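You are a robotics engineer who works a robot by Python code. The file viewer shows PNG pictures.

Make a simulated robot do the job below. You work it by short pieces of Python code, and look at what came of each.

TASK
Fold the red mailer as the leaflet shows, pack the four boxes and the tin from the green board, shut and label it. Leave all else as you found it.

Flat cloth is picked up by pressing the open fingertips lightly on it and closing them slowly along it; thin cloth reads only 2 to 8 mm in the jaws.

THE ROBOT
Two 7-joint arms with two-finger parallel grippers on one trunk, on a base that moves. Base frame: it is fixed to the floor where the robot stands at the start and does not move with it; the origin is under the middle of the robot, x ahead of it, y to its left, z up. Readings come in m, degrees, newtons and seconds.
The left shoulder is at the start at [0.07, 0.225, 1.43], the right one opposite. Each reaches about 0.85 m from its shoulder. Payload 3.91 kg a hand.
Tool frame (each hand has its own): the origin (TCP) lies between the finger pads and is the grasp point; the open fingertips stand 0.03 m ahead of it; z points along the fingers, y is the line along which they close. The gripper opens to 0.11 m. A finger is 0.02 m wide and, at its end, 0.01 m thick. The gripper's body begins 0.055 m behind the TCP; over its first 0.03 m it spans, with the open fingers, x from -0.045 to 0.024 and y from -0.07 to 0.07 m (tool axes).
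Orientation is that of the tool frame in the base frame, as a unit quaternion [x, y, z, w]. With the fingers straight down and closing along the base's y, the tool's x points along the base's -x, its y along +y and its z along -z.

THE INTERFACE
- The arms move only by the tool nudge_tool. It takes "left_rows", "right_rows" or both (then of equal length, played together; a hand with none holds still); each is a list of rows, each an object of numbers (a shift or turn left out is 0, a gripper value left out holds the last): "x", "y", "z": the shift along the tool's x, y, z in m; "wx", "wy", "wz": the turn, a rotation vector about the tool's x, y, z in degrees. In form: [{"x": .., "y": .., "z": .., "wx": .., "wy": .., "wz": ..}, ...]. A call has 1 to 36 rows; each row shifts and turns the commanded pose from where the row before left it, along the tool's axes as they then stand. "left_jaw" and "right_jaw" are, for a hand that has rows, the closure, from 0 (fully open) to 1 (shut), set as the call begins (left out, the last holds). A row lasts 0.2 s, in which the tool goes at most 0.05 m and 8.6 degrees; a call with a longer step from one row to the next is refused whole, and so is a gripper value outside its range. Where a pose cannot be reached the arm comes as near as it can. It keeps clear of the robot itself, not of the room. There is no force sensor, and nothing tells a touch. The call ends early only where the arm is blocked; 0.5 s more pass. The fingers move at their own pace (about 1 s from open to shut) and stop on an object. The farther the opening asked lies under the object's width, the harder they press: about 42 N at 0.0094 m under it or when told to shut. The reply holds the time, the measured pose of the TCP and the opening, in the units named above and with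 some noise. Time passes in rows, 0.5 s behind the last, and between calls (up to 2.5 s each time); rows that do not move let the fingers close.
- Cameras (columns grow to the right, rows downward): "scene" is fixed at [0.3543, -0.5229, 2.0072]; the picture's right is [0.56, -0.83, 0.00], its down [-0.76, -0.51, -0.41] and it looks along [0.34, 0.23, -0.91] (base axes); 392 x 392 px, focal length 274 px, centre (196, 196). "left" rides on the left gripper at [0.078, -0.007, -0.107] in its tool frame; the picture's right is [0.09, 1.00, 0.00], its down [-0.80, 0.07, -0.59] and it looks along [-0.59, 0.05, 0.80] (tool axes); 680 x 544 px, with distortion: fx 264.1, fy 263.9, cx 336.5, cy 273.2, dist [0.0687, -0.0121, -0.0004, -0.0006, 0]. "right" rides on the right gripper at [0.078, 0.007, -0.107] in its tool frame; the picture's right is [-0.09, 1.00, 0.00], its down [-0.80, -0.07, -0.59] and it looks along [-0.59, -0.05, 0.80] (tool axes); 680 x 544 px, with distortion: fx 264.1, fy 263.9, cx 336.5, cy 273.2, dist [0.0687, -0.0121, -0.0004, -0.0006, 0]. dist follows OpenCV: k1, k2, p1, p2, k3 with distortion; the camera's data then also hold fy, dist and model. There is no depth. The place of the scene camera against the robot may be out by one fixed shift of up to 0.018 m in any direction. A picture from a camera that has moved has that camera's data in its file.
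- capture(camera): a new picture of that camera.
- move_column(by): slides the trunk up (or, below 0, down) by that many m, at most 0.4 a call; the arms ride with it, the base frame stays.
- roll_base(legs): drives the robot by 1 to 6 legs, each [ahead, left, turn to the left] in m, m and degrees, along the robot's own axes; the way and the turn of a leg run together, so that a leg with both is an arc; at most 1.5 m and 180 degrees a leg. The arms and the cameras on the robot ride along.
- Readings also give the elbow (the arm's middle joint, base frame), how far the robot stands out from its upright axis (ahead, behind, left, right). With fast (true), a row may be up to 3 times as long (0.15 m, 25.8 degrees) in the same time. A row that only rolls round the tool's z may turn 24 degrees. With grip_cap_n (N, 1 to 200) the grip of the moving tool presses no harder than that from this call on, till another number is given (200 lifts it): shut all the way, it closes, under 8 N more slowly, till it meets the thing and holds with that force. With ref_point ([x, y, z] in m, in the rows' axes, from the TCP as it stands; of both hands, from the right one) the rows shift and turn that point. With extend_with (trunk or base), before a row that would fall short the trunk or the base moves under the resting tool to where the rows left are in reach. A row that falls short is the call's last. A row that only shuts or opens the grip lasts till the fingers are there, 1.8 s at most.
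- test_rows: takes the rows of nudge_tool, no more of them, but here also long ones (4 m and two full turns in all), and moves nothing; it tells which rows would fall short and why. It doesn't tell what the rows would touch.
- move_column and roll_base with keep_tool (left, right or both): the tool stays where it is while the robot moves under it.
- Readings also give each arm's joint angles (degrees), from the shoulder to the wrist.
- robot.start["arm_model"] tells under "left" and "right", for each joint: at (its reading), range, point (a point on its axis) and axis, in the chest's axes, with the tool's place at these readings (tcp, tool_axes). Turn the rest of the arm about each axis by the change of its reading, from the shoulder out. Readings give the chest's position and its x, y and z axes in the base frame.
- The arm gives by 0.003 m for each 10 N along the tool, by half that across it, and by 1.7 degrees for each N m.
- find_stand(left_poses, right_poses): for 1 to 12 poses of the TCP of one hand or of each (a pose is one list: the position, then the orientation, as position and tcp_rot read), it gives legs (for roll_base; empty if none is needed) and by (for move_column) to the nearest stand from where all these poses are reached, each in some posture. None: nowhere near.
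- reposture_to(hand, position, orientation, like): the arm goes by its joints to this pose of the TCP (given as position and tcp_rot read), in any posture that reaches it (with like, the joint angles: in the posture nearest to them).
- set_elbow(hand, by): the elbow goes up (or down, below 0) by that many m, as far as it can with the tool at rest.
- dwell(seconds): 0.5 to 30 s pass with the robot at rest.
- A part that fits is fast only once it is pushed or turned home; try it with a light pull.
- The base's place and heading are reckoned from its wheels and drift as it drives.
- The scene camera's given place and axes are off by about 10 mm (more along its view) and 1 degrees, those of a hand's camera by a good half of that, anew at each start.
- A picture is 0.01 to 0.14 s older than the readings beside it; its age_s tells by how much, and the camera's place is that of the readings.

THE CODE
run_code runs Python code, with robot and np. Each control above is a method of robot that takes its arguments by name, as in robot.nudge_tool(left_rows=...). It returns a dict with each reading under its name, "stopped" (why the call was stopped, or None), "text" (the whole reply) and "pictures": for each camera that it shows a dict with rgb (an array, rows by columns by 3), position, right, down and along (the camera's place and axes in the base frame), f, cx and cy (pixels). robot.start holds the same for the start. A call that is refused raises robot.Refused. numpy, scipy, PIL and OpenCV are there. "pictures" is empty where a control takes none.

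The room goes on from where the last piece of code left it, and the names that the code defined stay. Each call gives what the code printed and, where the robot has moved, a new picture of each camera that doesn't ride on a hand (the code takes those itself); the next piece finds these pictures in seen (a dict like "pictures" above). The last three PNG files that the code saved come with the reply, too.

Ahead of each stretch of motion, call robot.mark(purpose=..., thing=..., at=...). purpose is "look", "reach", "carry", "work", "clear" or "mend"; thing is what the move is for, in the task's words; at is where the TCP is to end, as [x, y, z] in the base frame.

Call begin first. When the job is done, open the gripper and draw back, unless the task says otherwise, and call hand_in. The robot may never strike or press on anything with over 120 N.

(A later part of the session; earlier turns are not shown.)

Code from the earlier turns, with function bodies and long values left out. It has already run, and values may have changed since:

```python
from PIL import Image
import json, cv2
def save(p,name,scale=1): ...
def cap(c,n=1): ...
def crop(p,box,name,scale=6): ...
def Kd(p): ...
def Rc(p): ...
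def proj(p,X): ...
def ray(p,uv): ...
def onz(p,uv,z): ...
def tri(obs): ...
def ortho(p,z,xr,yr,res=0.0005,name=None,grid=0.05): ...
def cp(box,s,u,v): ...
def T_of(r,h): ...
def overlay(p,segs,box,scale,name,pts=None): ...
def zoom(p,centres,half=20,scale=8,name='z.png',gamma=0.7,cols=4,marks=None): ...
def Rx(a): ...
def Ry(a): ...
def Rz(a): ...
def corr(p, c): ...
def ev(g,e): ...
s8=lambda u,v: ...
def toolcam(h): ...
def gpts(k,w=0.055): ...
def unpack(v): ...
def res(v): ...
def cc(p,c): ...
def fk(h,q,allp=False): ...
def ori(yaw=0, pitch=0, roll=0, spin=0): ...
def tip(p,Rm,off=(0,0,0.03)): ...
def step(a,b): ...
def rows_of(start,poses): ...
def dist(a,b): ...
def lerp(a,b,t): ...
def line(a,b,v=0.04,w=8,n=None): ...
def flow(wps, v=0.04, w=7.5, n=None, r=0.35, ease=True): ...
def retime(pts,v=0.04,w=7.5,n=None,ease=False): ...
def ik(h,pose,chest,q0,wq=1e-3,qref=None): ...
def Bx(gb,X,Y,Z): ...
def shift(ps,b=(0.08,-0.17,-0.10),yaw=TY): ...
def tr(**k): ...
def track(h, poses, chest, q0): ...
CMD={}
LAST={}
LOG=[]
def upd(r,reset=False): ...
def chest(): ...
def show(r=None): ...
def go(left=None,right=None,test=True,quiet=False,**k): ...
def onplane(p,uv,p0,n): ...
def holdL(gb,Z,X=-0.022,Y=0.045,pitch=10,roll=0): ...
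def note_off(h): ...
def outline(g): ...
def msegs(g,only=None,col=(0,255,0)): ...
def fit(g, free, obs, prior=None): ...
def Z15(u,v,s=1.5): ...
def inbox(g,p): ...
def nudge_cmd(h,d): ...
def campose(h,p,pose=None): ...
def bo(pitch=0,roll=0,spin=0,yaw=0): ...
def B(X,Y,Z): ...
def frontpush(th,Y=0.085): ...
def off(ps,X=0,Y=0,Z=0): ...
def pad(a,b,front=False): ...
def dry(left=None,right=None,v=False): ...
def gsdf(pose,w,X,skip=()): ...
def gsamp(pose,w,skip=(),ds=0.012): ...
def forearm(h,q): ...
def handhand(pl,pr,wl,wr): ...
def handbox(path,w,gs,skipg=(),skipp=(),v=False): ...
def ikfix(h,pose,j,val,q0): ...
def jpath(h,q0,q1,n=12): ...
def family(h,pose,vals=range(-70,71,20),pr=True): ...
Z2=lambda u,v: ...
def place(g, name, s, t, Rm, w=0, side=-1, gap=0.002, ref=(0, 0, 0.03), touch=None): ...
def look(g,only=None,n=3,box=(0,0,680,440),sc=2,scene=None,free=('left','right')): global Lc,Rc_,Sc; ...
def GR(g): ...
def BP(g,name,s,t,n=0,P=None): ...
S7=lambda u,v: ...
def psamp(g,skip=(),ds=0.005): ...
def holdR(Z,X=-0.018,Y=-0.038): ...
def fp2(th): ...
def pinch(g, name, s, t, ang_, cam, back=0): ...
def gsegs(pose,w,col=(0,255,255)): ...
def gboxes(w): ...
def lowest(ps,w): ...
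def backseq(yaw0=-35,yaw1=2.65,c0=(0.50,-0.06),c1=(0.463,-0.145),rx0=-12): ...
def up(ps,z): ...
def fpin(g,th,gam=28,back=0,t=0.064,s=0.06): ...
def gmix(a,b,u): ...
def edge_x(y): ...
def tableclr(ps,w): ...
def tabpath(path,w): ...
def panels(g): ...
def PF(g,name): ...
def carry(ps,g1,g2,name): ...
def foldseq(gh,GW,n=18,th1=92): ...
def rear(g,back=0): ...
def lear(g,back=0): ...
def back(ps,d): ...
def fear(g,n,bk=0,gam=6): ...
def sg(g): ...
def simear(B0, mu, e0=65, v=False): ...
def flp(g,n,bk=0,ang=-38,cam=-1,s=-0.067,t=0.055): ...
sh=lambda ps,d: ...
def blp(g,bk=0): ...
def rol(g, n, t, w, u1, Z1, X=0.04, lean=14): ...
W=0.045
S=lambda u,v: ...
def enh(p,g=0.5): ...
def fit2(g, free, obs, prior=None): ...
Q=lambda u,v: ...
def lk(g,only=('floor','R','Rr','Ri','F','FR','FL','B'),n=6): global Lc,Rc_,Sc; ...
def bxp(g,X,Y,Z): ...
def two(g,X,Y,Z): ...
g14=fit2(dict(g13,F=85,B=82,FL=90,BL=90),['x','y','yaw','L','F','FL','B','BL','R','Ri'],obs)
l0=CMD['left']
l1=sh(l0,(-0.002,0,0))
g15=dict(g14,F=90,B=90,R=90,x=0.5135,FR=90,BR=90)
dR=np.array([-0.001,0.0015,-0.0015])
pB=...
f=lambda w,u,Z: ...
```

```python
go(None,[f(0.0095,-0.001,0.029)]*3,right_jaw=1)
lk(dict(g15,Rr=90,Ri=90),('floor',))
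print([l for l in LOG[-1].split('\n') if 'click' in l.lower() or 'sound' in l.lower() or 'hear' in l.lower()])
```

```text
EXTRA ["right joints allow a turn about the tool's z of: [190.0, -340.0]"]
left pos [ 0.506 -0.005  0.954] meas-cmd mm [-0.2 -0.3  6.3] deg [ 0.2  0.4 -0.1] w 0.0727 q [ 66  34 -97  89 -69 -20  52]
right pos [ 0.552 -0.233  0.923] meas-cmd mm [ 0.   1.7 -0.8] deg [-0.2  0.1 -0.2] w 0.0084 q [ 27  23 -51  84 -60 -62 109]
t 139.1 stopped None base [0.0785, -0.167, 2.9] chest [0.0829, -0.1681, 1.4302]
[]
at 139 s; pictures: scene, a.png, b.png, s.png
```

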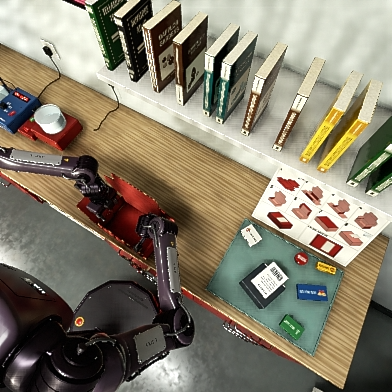

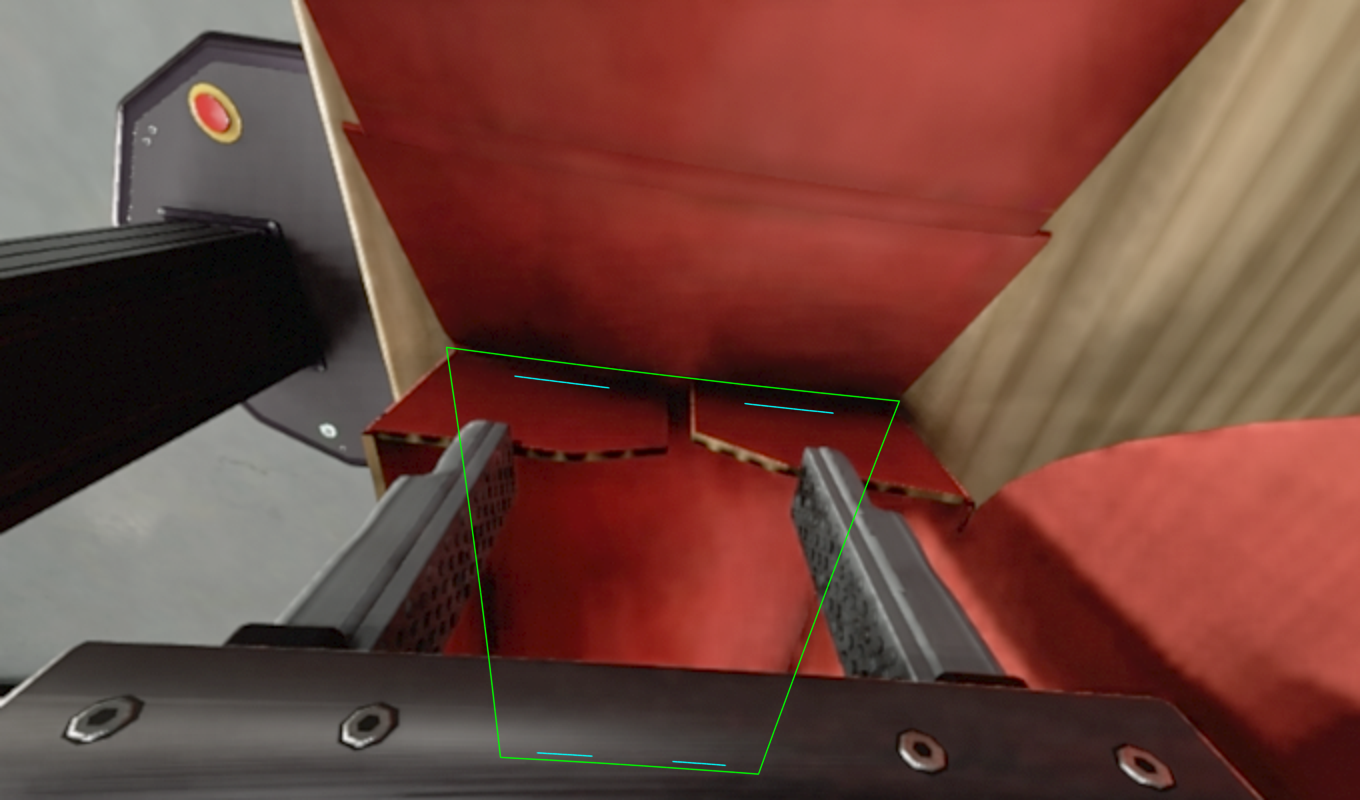

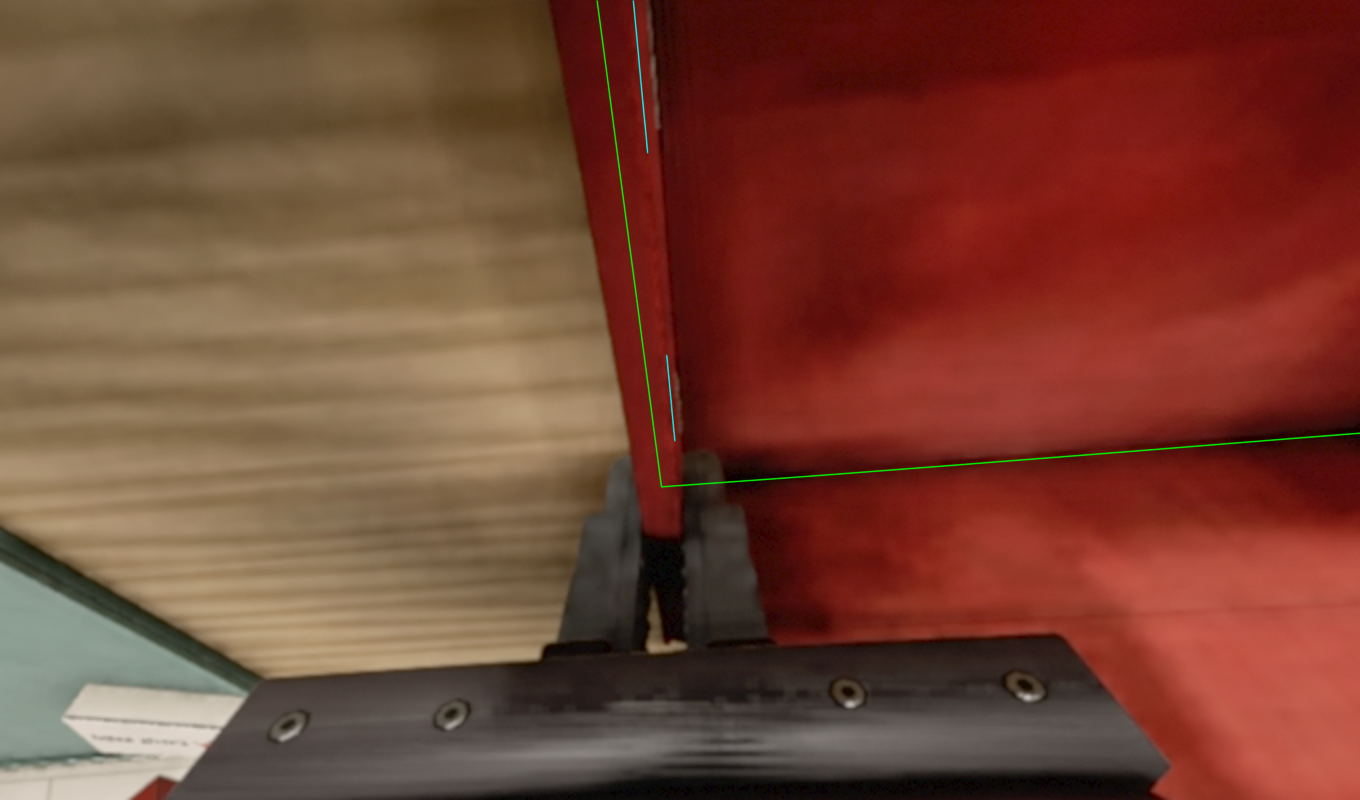

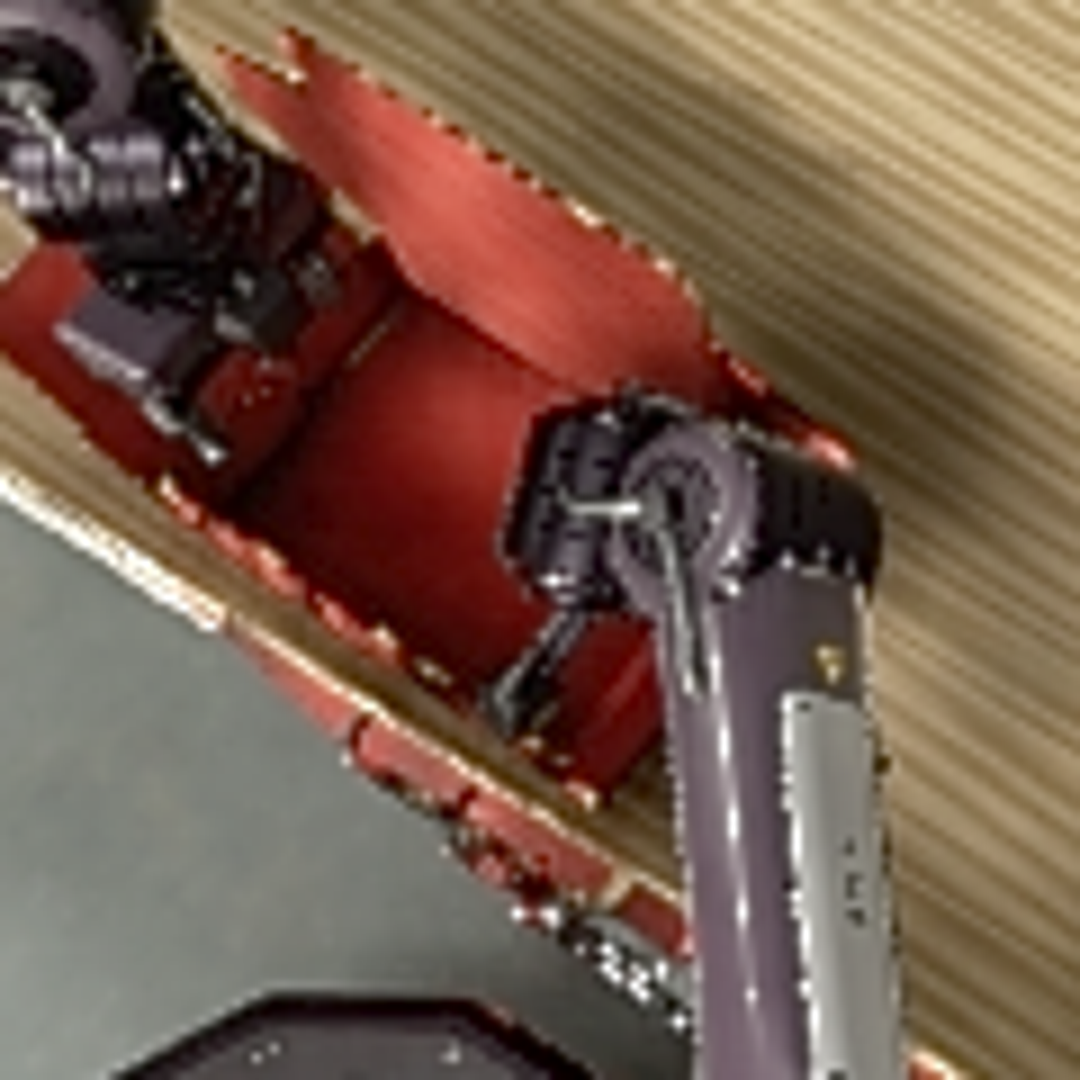

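```python
print(LOG[-1])
Rc_=cc(cap('right',16),'right'); overlay(enh(Rc_,0.45),[],(260,0,400,140),7,'a.png'); overlay(enh(Rc_,0.45),[],(280,160,400,330),6,'b.png')
Sc=cc(cap('scene',12),'scene'); overlay(enh(Sc,0.6),[],(125,235,175,275),20,'s.png')
```

```text
clock: 139.1
left_position: [0.506, -0.0054, 0.9538]
left_tcp_rot: [0.692, 0.722, -0.001, -0.004]
left_gripper_width: 0.0727
left_joint angles: [65.8, 33.8, -97.2, 89.1, -68.9, -19.5, 52.4]
left_elbow: [0.3666, 0.2227, 1.3211]
right_position: [0.5518, -0.2326, 0.9235]
right_tcp_rot: [-0.006, 0.993, -0.001, 0.121]
right_gripper_width: 0.0084
right_joint angles: [27.2, 23.2, -50.8, 83.9, -59.8, -61.6, 108.6]
right_elbow: [0.3072, -0.4867, 1.1857]
right joints allow a turn about the tool's z of: [190.0, -340.0]
trunk travel left (down, up): [-0.925, 0.015]
robot x, y, heading: [0.0785, -0.167, 2.9]
stands out: [0.517, 0.265, 0.447, 0.409]
chest position: [0.0829, -0.1681, 1.4302]
chest axes: [[0.9987, 0.0518, -0.0017], [-0.0518, 0.9987, 0.0], [0.0017, 0.0001, 1.0]]
at 139 s; pictures: a.png, b.png, s.png
```

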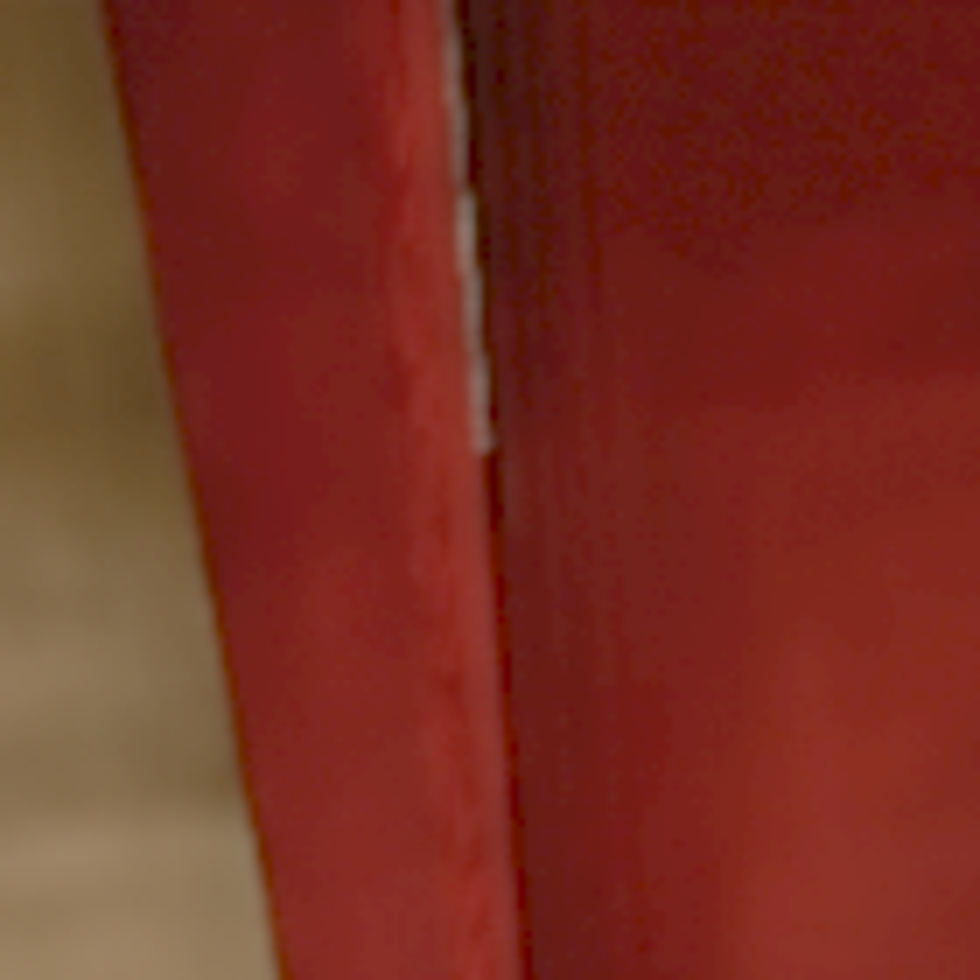

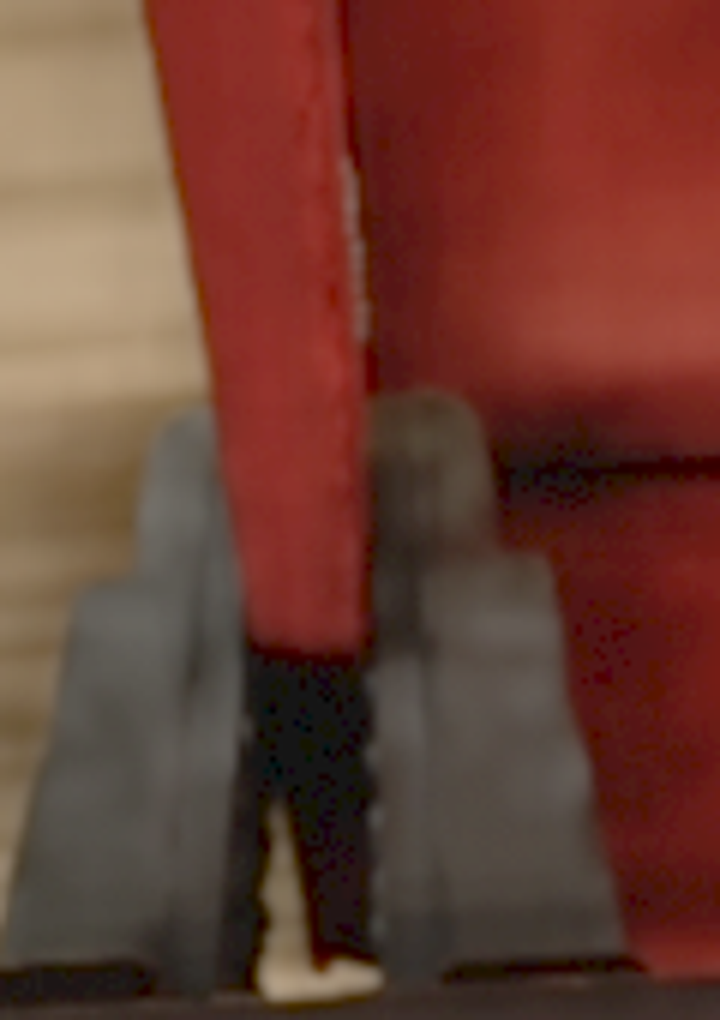

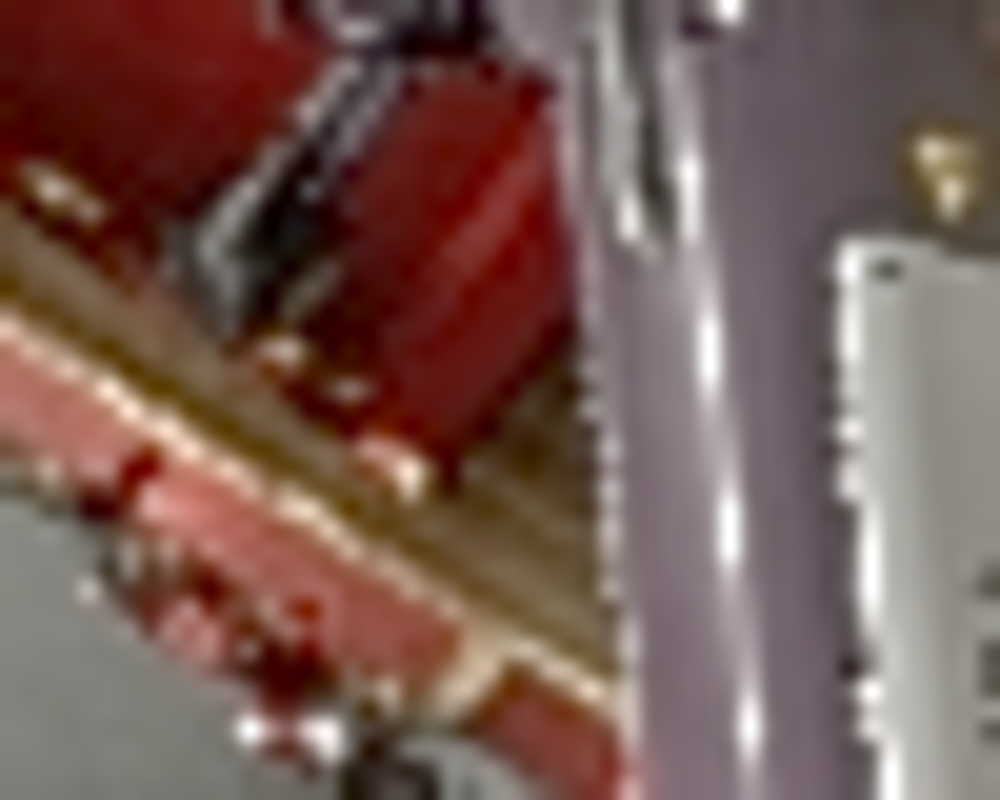

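```python
go(None,[f(0.0095,-0.001,z) for z in (0.027,0.024,0.021,0.018,0.016)],grip_cap_n=25)
print(LOG[-1][-300:])
def tabs(h):
    c=cc(cap(h,12),h); overlay(enh(c,0.45),[],(230,0,450,330),3.5,'b.png'); return c
Rc_=tabs('right')
```

```text
EXTRA ["right joints allow a turn about the tool's z of: [190.0, -340.0]"]
left pos [ 0.506 -0.006  0.954] meas-cmd mm [-0.2 -0.7  6.4] deg [ 0.2  0.2 -0.1] w 0.0727 q [ 66  34 -97  88 -69 -19  52]
right pos [ 0.55  -0.231  0.922] meas-cmd mm [-1.5  3.1 11.2] deg [ 0.1 -0.1 -0.2] w 0.0086 q [ 28  23 -51  83 -58 -61 107]
t 140.2 stopped None base [0.0785, -0.1671, 2.8] chest [0.078, -0.1689, 1.4307]
bout the tool's z of: [190.0, -340.0]
trunk travel left (down, up): [-0.925, 0.015]
robot x, y, heading: [0.0785, -0.1671, 2.8]
stands out: [0.516, 0.265, 0.445, 0.409]
chest position: [0.078, -0.1689, 1.4307]
chest axes: [[0.9987, 0.0515, 0.0014], [-0.0515, 0.9987, 0.0001], [-0.0014, -0.0002, 1.0]]
at 140 s; pictures: scene, b.png
```

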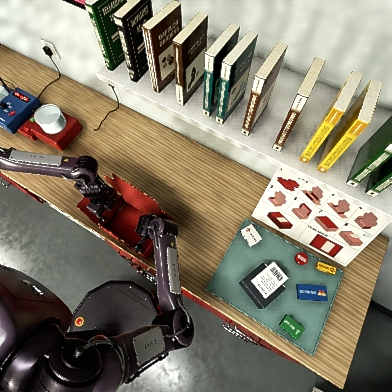

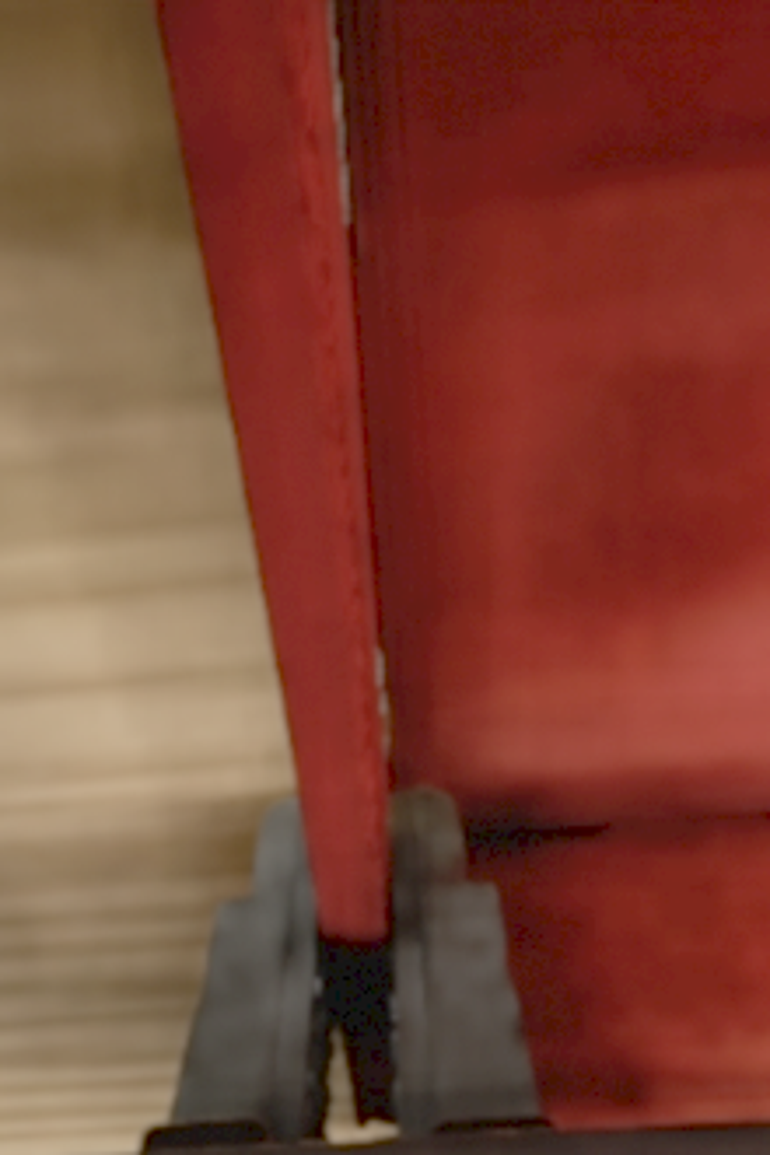

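```python
go(None,[f(0.0095,-0.001,z) for z in (0.022,0.028)],quiet=True)
go(None,[CMD['right']],right_jaw=1-0.021/0.11)
Rc_=tabs('right')
```

```text
EXTRA ["right joints allow a turn about the tool's z of: [190.0, -340.0]"]
EXTRA ["right joints allow a turn about the tool's z of: [190.0, -340.0]"]
left pos [ 0.506 -0.006  0.954] meas-cmd mm [ 0.  -0.8  6.3] deg [0.2 0.5 0.1] w 0.0727 q [ 66  34 -97  89 -69 -20  52]
right pos [ 0.552 -0.232  0.923] meas-cmd mm [-0.2  2.4 -0. ] deg [ 0.2 -0.2 -0. ] w 0.0207 q [ 27  23 -51  84 -59 -61 108]
t 141.8 stopped None base [0.0786, -0.167, 2.9] chest [0.0833, -0.1669, 1.4294]
at 142 s; pictures: scene, b.png
```

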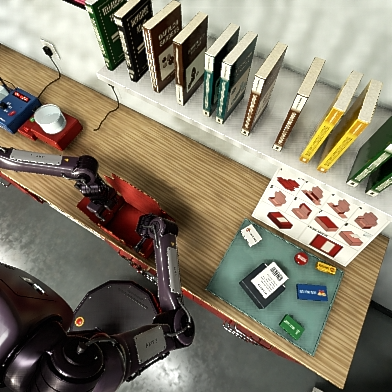

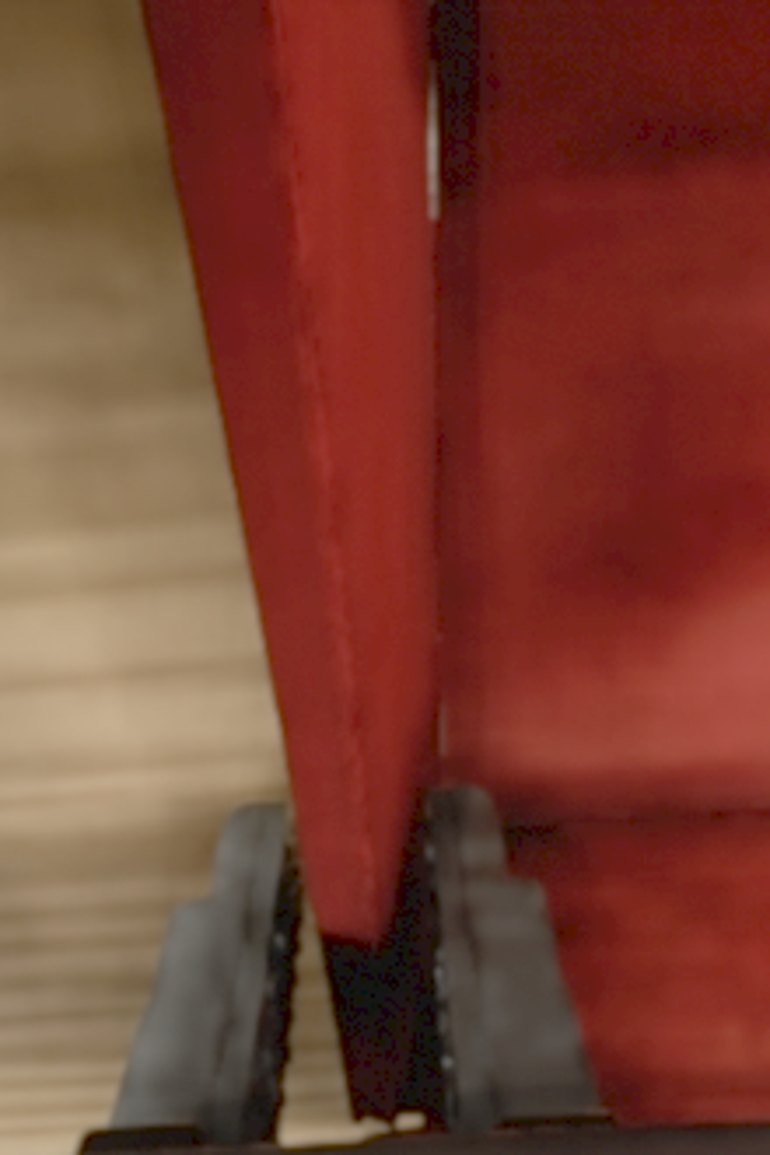

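```python
go(None,[f(0.0095,-0.001,z) for z in (0.028,0.026,0.023,0.020,0.016,0.012,0.008,0.005)],right_jaw=1,grip_cap_n=20)
Rc_=tabs('right')
```

```text
EXTRA ["right joints allow a turn about the tool's z of: [180.0, -340.0]"]
left pos [ 0.506 -0.006  0.954] meas-cmd mm [-0.2 -1.   6.3] deg [ 0.2  0.3 -0.3] w 0.0727 q [ 66  33 -97  88 -69 -19  52]
right pos [ 0.554 -0.232  0.916] meas-cmd mm [ 2.3  2.1 15.7] deg [ 0.  -0.9 -0.2] w 0.009 q [ 28  24 -54  82 -55 -59 107]
t 144.6 stopped None base [0.0785, -0.1671, 2.9] chest [0.0777, -0.1694, 1.4308]
at 145 s; pictures: scene, b.png
```

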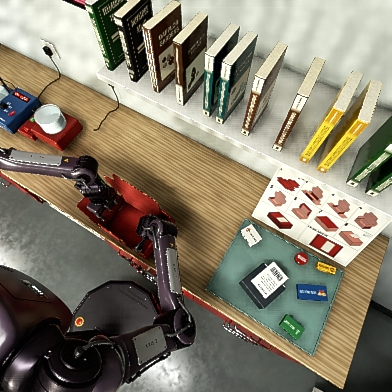

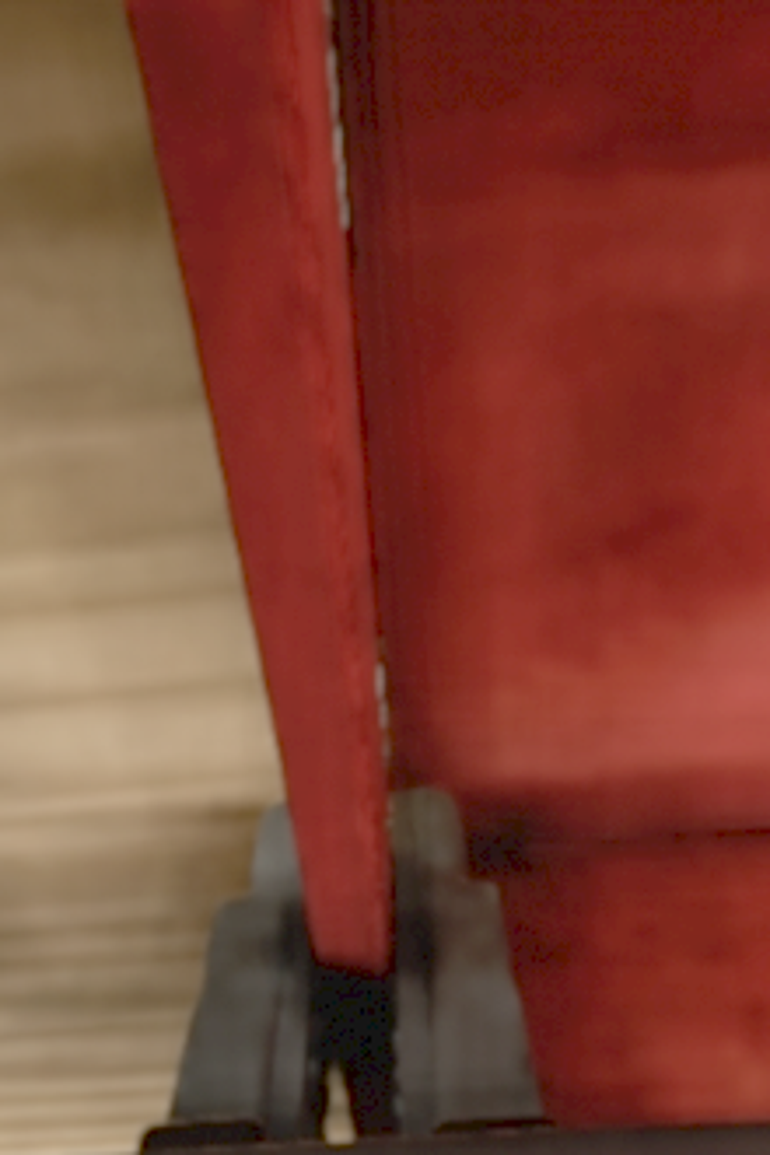

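```python
go(None,[f(0.0095,-0.001,z) for z in (0.011,0.016)],quiet=True)
go(None,[f(0.0095,-0.001,0.019)]*2,right_jaw=1-0.018/0.11)
Rc_=tabs('right')
```

```text
EXTRA ["right joints allow a turn about the tool's z of: [190.0, -340.0]"]
EXTRA ["right joints allow a turn about the tool's z of: [190.0, -340.0]"]
left pos [ 0.506 -0.006  0.954] meas-cmd mm [-0.1 -0.9  6.2] deg [-0.   0.5 -0.3] w 0.0727 q [ 66  34 -97  89 -69 -19  52]
right pos [ 0.552 -0.233  0.914] meas-cmd mm [ 0.3  1.6 -0.2] deg [ 0.4 -0.2 -0. ] w 0.0175 q [ 28  24 -53  83 -56 -59 107]
t 146.1 stopped None base [0.0785, -0.167, 2.9] chest [0.0831, -0.1689, 1.4303]
at 146 s; pictures: scene, b.png
```

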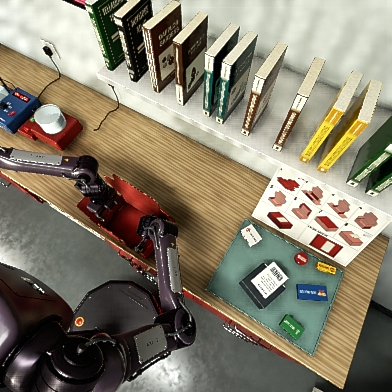

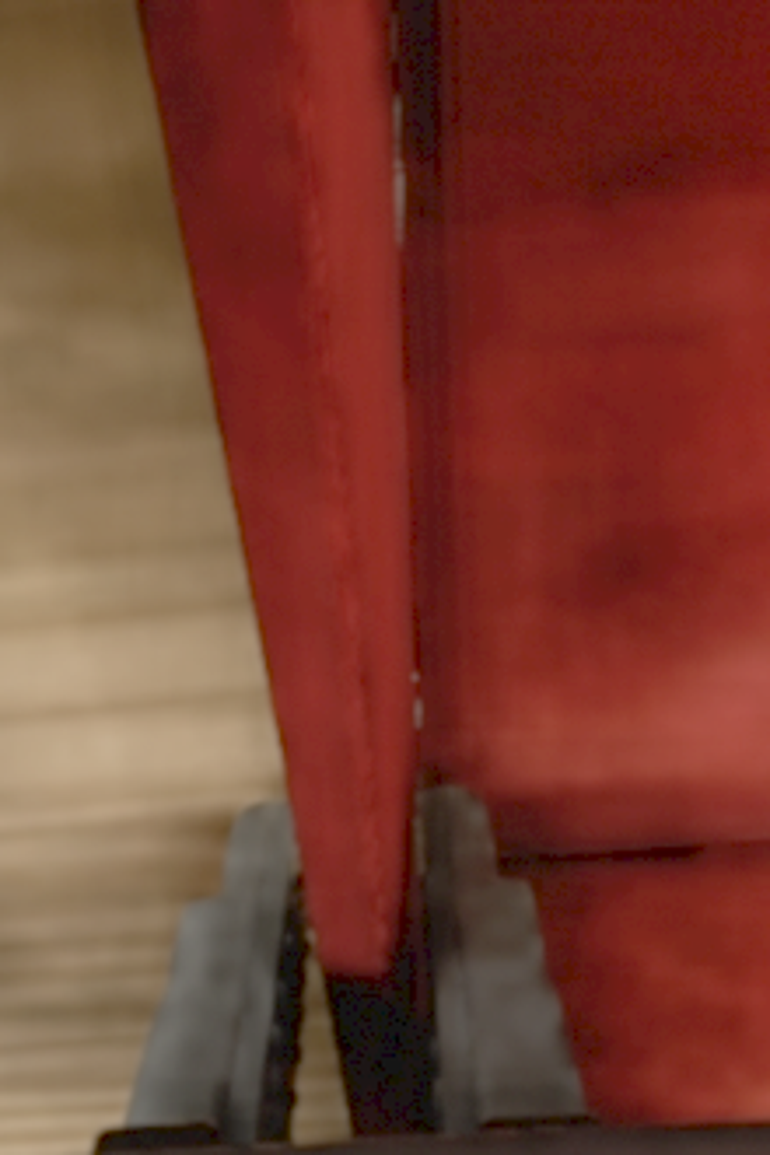

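```python
def clampP(g,n,Xc,Zc,lean,roll=0,du=0):
    # fingertip centre at (Xc, wall pack centre, Zc); roll>0: wrist leans over the box
    s=1 if n=='L' else -1; l=np.radians(lean)
    z=np.array([np.sin(l),0,-np.cos(l)]); x=np.array([-np.cos(l),0,-np.sin(l)]); M=np.c_[x,np.cross(z,x),z]
    p=np.array([Xc,s*(0.1154+du),Zc])-0.03*z; piv=np.array([0,s*0.1154,0.066]); D=Rx(s*roll)
    return (bxp(g,*(piv+D@(p-piv))),GR(g)@D@M)
m=T_of(LAST,'right'); print(inbox(g15,m[0]+m[1]@[0,0,0.03]), inbox(g15,CMD['right'][0]+CMD['right'][1]@[0,0,0.03]))
gc=dict(g15,Rr=90,Ri=90)
for lean,Zc in ((38,0.0185),(34,0.011)):
    p=clampP(g15,'R',0.04,Zc,lean,3); print(inbox(g15,p[0]+p[1]@[0.024,0,-0.055]),inbox(g15,p[0]+p[1]@[0.0093,0,0.03]),inbox(g15,p[0]-0.2*p[1][:,2]))
    handbox([p],0.0098,gc,skipp=('R','Rr','Ri','FR','BR'),skipg=('tip',))
pr=line(CMD['right'],sh(clampP(g15,'R',0.04,0.022,38,3,-0.001),-dR),w=7); dry(None,pr); handhand(None,pr,0.073,0.01)
```

```text
[ 0.044 -0.114  0.022] [ 0.044 -0.116  0.022]
[-0.031 -0.115  0.071] [ 0.033 -0.118  0.013] [-0.102 -0.108  0.2  ]
box (0.01, 0, 'cam', 'F') table (0.036, 0, 'fin')
[-0.027 -0.115  0.068] [ 0.032 -0.119  0.006] [-0.089 -0.108  0.201]
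box (0.008, 0, 'cam', 'F') table (0.03, 0, 'fin')
every row is in reach
right 4 end [ 41.  34. -96.  94.   1. -64.  94.   0.] min [ 28.  28. -96.  87. -44. -64.  94.   0.] max [ 41.  34. -61.  94.   1. -61. 103.   0.]
hands (np.float64(0.126), 3, 'body', 'body')
at 146 s; pictures: scene
```

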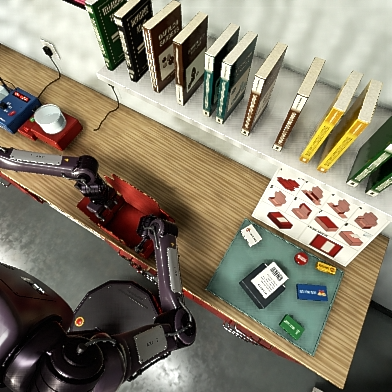

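```python
robot.mark(purpose='work',thing='right inner wall of the red mailer, tabs into the slots',at=[float(v) for v in clampP(g15,'R',0.04,0.015,38,3,-0.001)[0]])
go(None,pr,quiet=True)
cP=lambda X,Z: sh(clampP(g15,'R',X,Z,38,3,-0.001),-dR)
go(None,[cP(0.04,0.022),cP(0.04,0.021),cP(0.04,0.018),cP(0.04,0.014),cP(0.041,0.009),cP(0.042,0.004),cP(0.043,-0.001),cP(0.044,-0.005)],right_jaw=1,grip_cap_n=18)
Rc_=tabs('right'); Lc=cc(cap('left',4),'left'); overlay(enh(Lc,0.6),msegs(g15,('floor',)),(0,0,680,400),2,'a.png')
m=T_of(LAST,'right'); print(inbox(g15,m[0]+m[1]@[0.024,0,-0.055]),inbox(g15,m[0]+m[1]@[0.0093,0,0.03]))
```

```text
EXTRA ["right joints allow a turn about the tool's z of: [180.0, -350.0]"]
EXTRA ["right joints allow a turn about the tool's z of: [180.0, -340.0]"]
left pos [ 0.506 -0.006  0.954] meas-cmd mm [-0.2 -1.   6.4] deg [ 0.3  0.2 -0.1] w 0.0727 q [ 66  33 -97  88 -68 -19  52]
right pos [ 0.541 -0.232  0.902] meas-cmd mm [-0.9  4.6 19.1] deg [ 2.2 -0.2 -0.2] w 0.009 q [ 41  34 -97  92   2 -60  95]
t 150.0 stopped None base [0.0784, -0.1671, 2.8] chest [0.0769, -0.1691, 1.4311]
[-0.027 -0.113  0.068] [ 0.037 -0.114  0.01 ]
at 150 s; pictures: scene, b.png, a.png
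```

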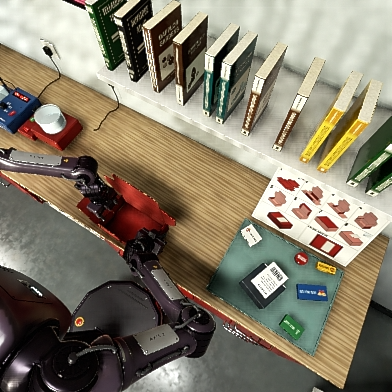

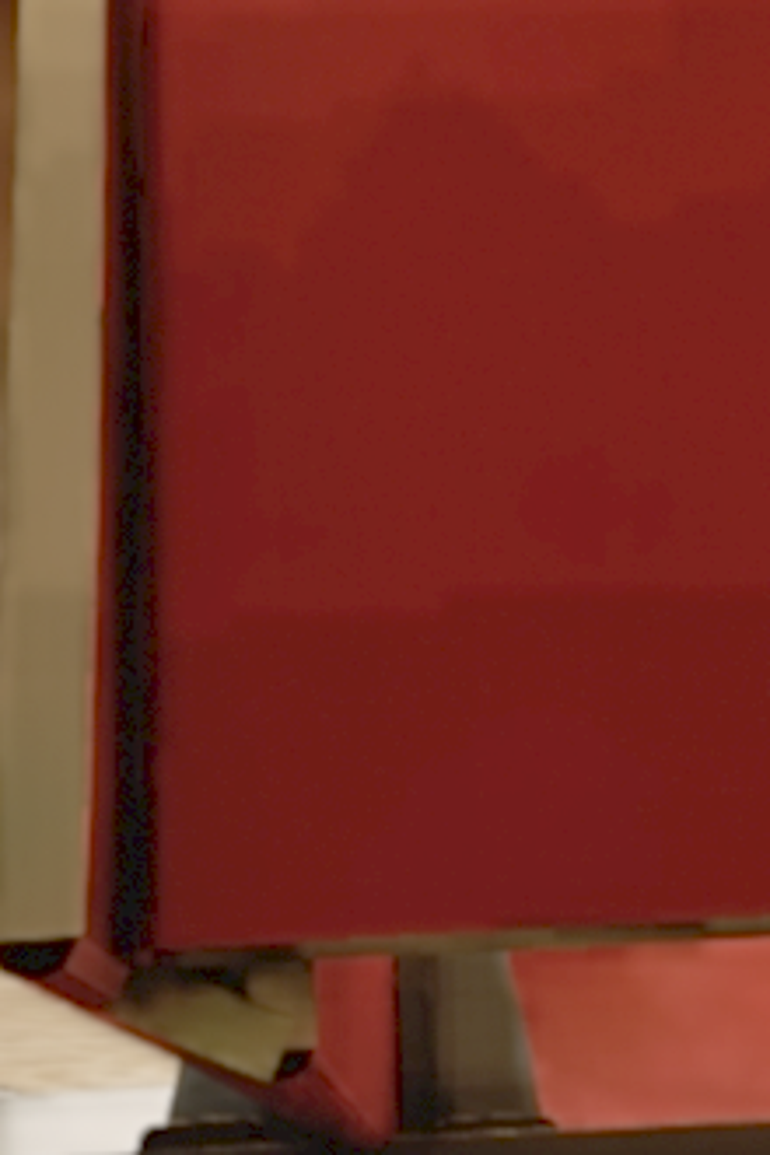

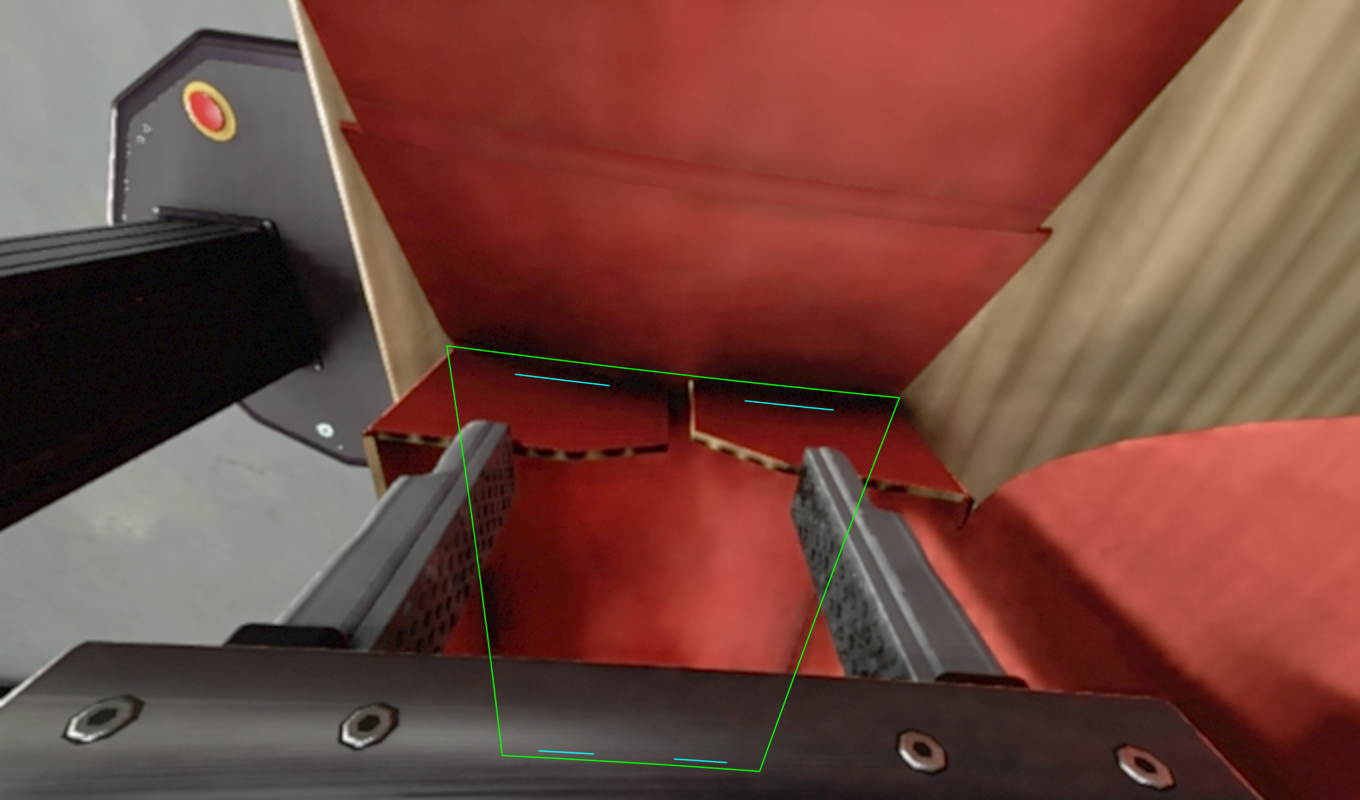

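```python
Rc_=cc(cap('right',16),'right'); overlay(enh(Rc_,0.5),[],(0,0,680,440),2,'a.png'); overlay(enh(Rc_,0.45),[],(200,220,400,350),6,'b.png')
overlay(enh(Rc_,0.5),msegs(dict(g15,Rr=90,Ri=90),('floor','R','Rr','Ri','F','FR')),(100,100,480,400),3.5,'s.png')
```

```text
at 150 s; pictures: a.png, b.png, s.png
```

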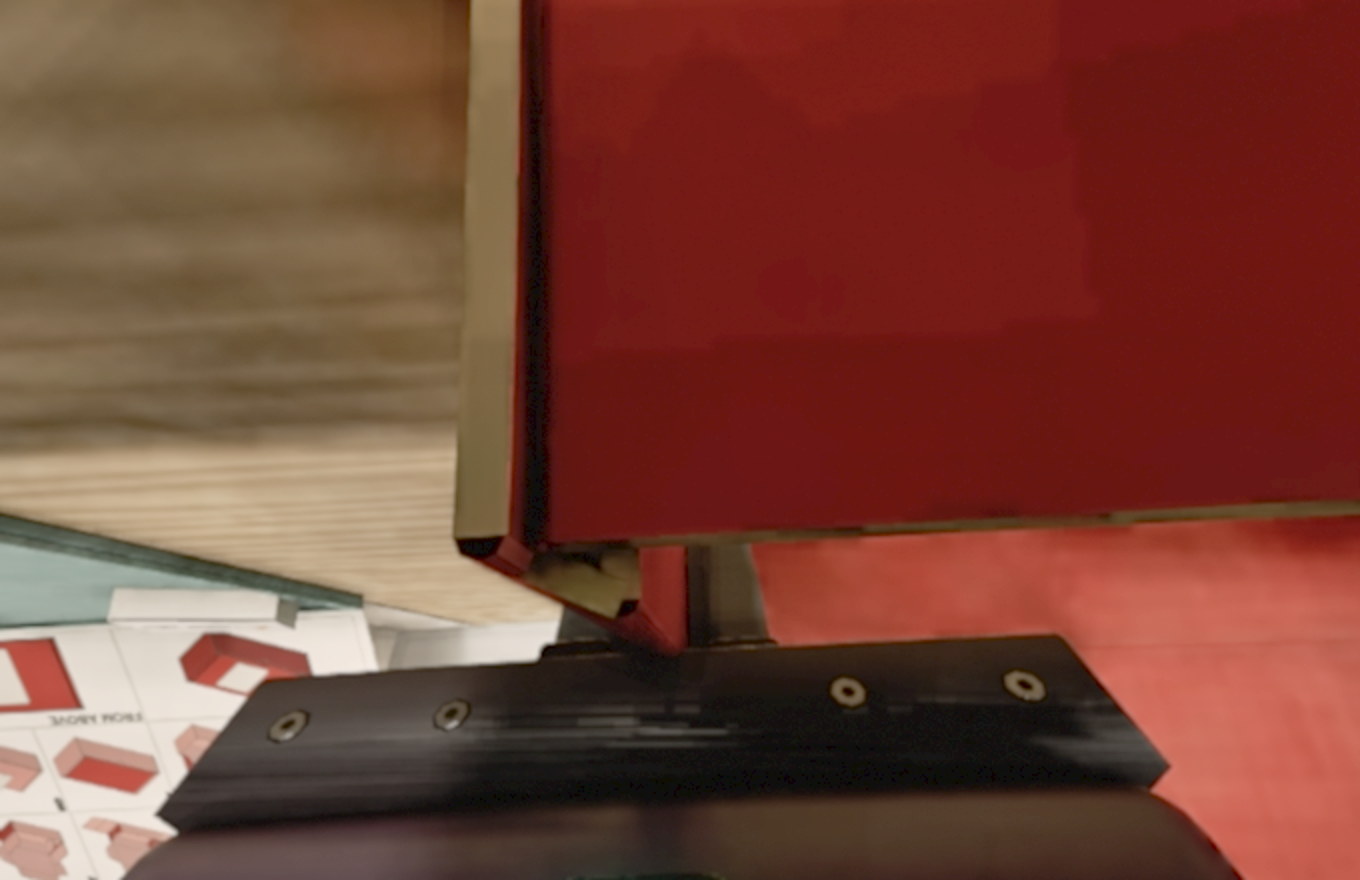

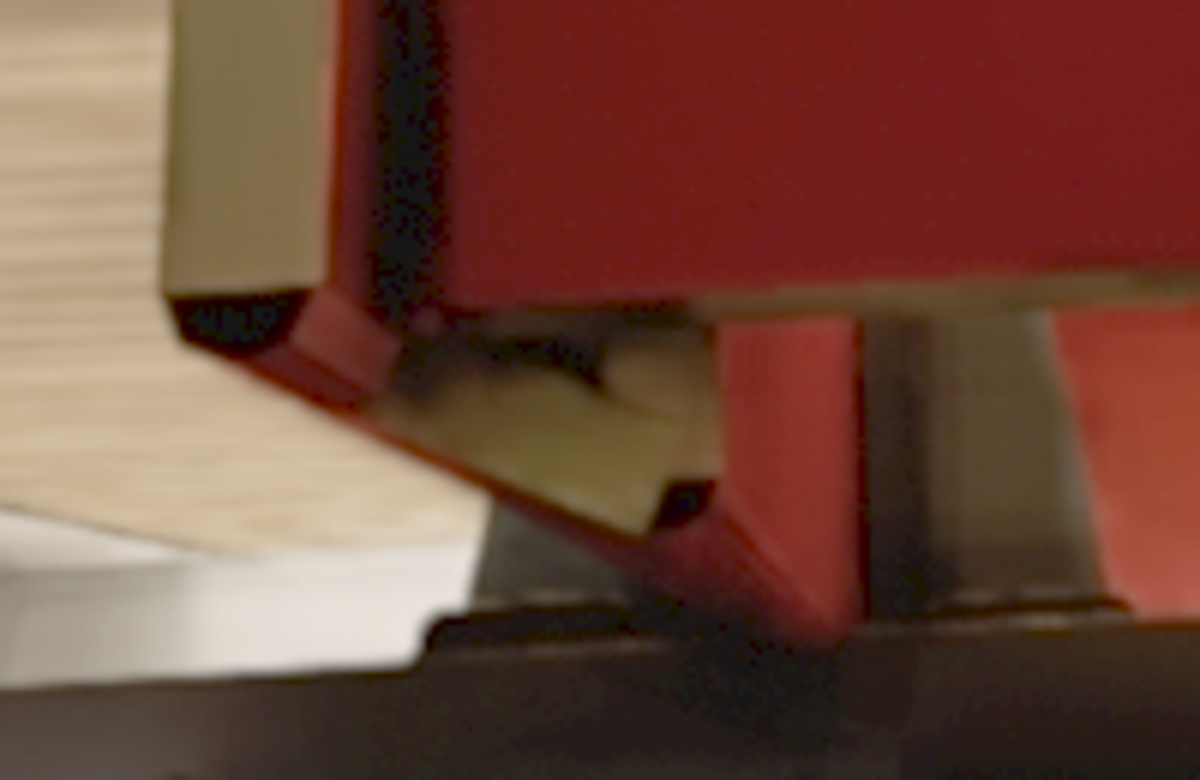

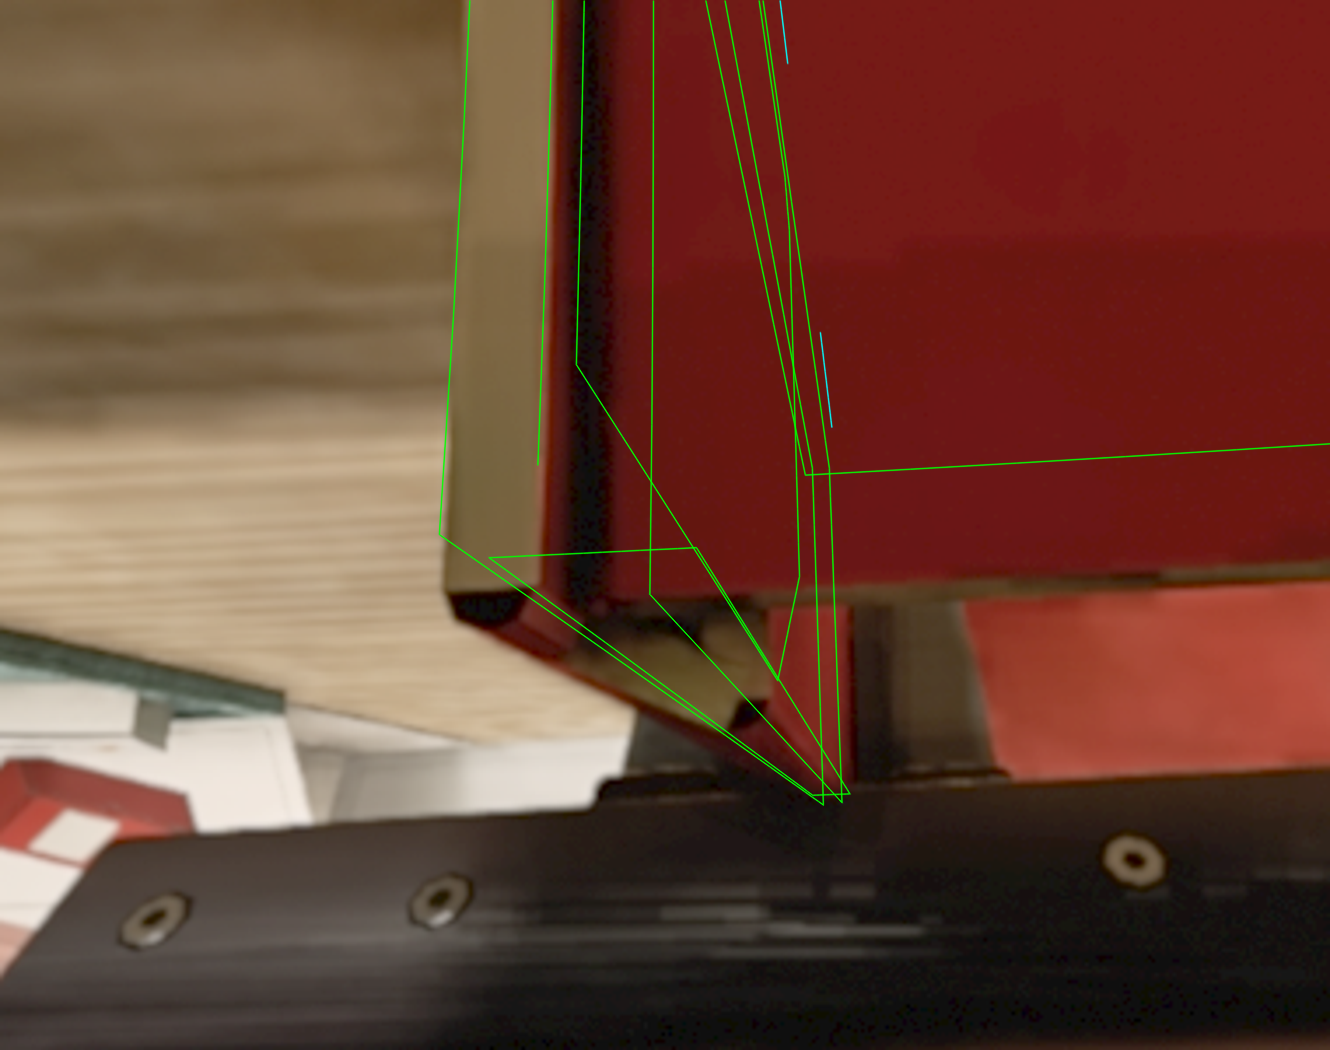

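```python
names=['L1','R1','L2','L3','R3','l2','l3','L4','R4','L5','R5','l5','r5','r6','l6','r7','l7','r8','l8','r9','l9','l10','r10']
ims=[]
for n in names:
    im=np.array(Image.fromarray(enh(globals()[n],0.6)['rgb']).resize((272,218))); cv2.putText(im,n,(5,205),0,0.7,(0,255,255),2); ims.append(im)
ims+= [ims[0]*0]*(25-len(ims))
Image.fromarray(np.vstack([np.hstack(ims[i*5:i*5+5]) for i in range(5)])).save('a.png')
```

```text
at 150 s; pictures: a.png
```

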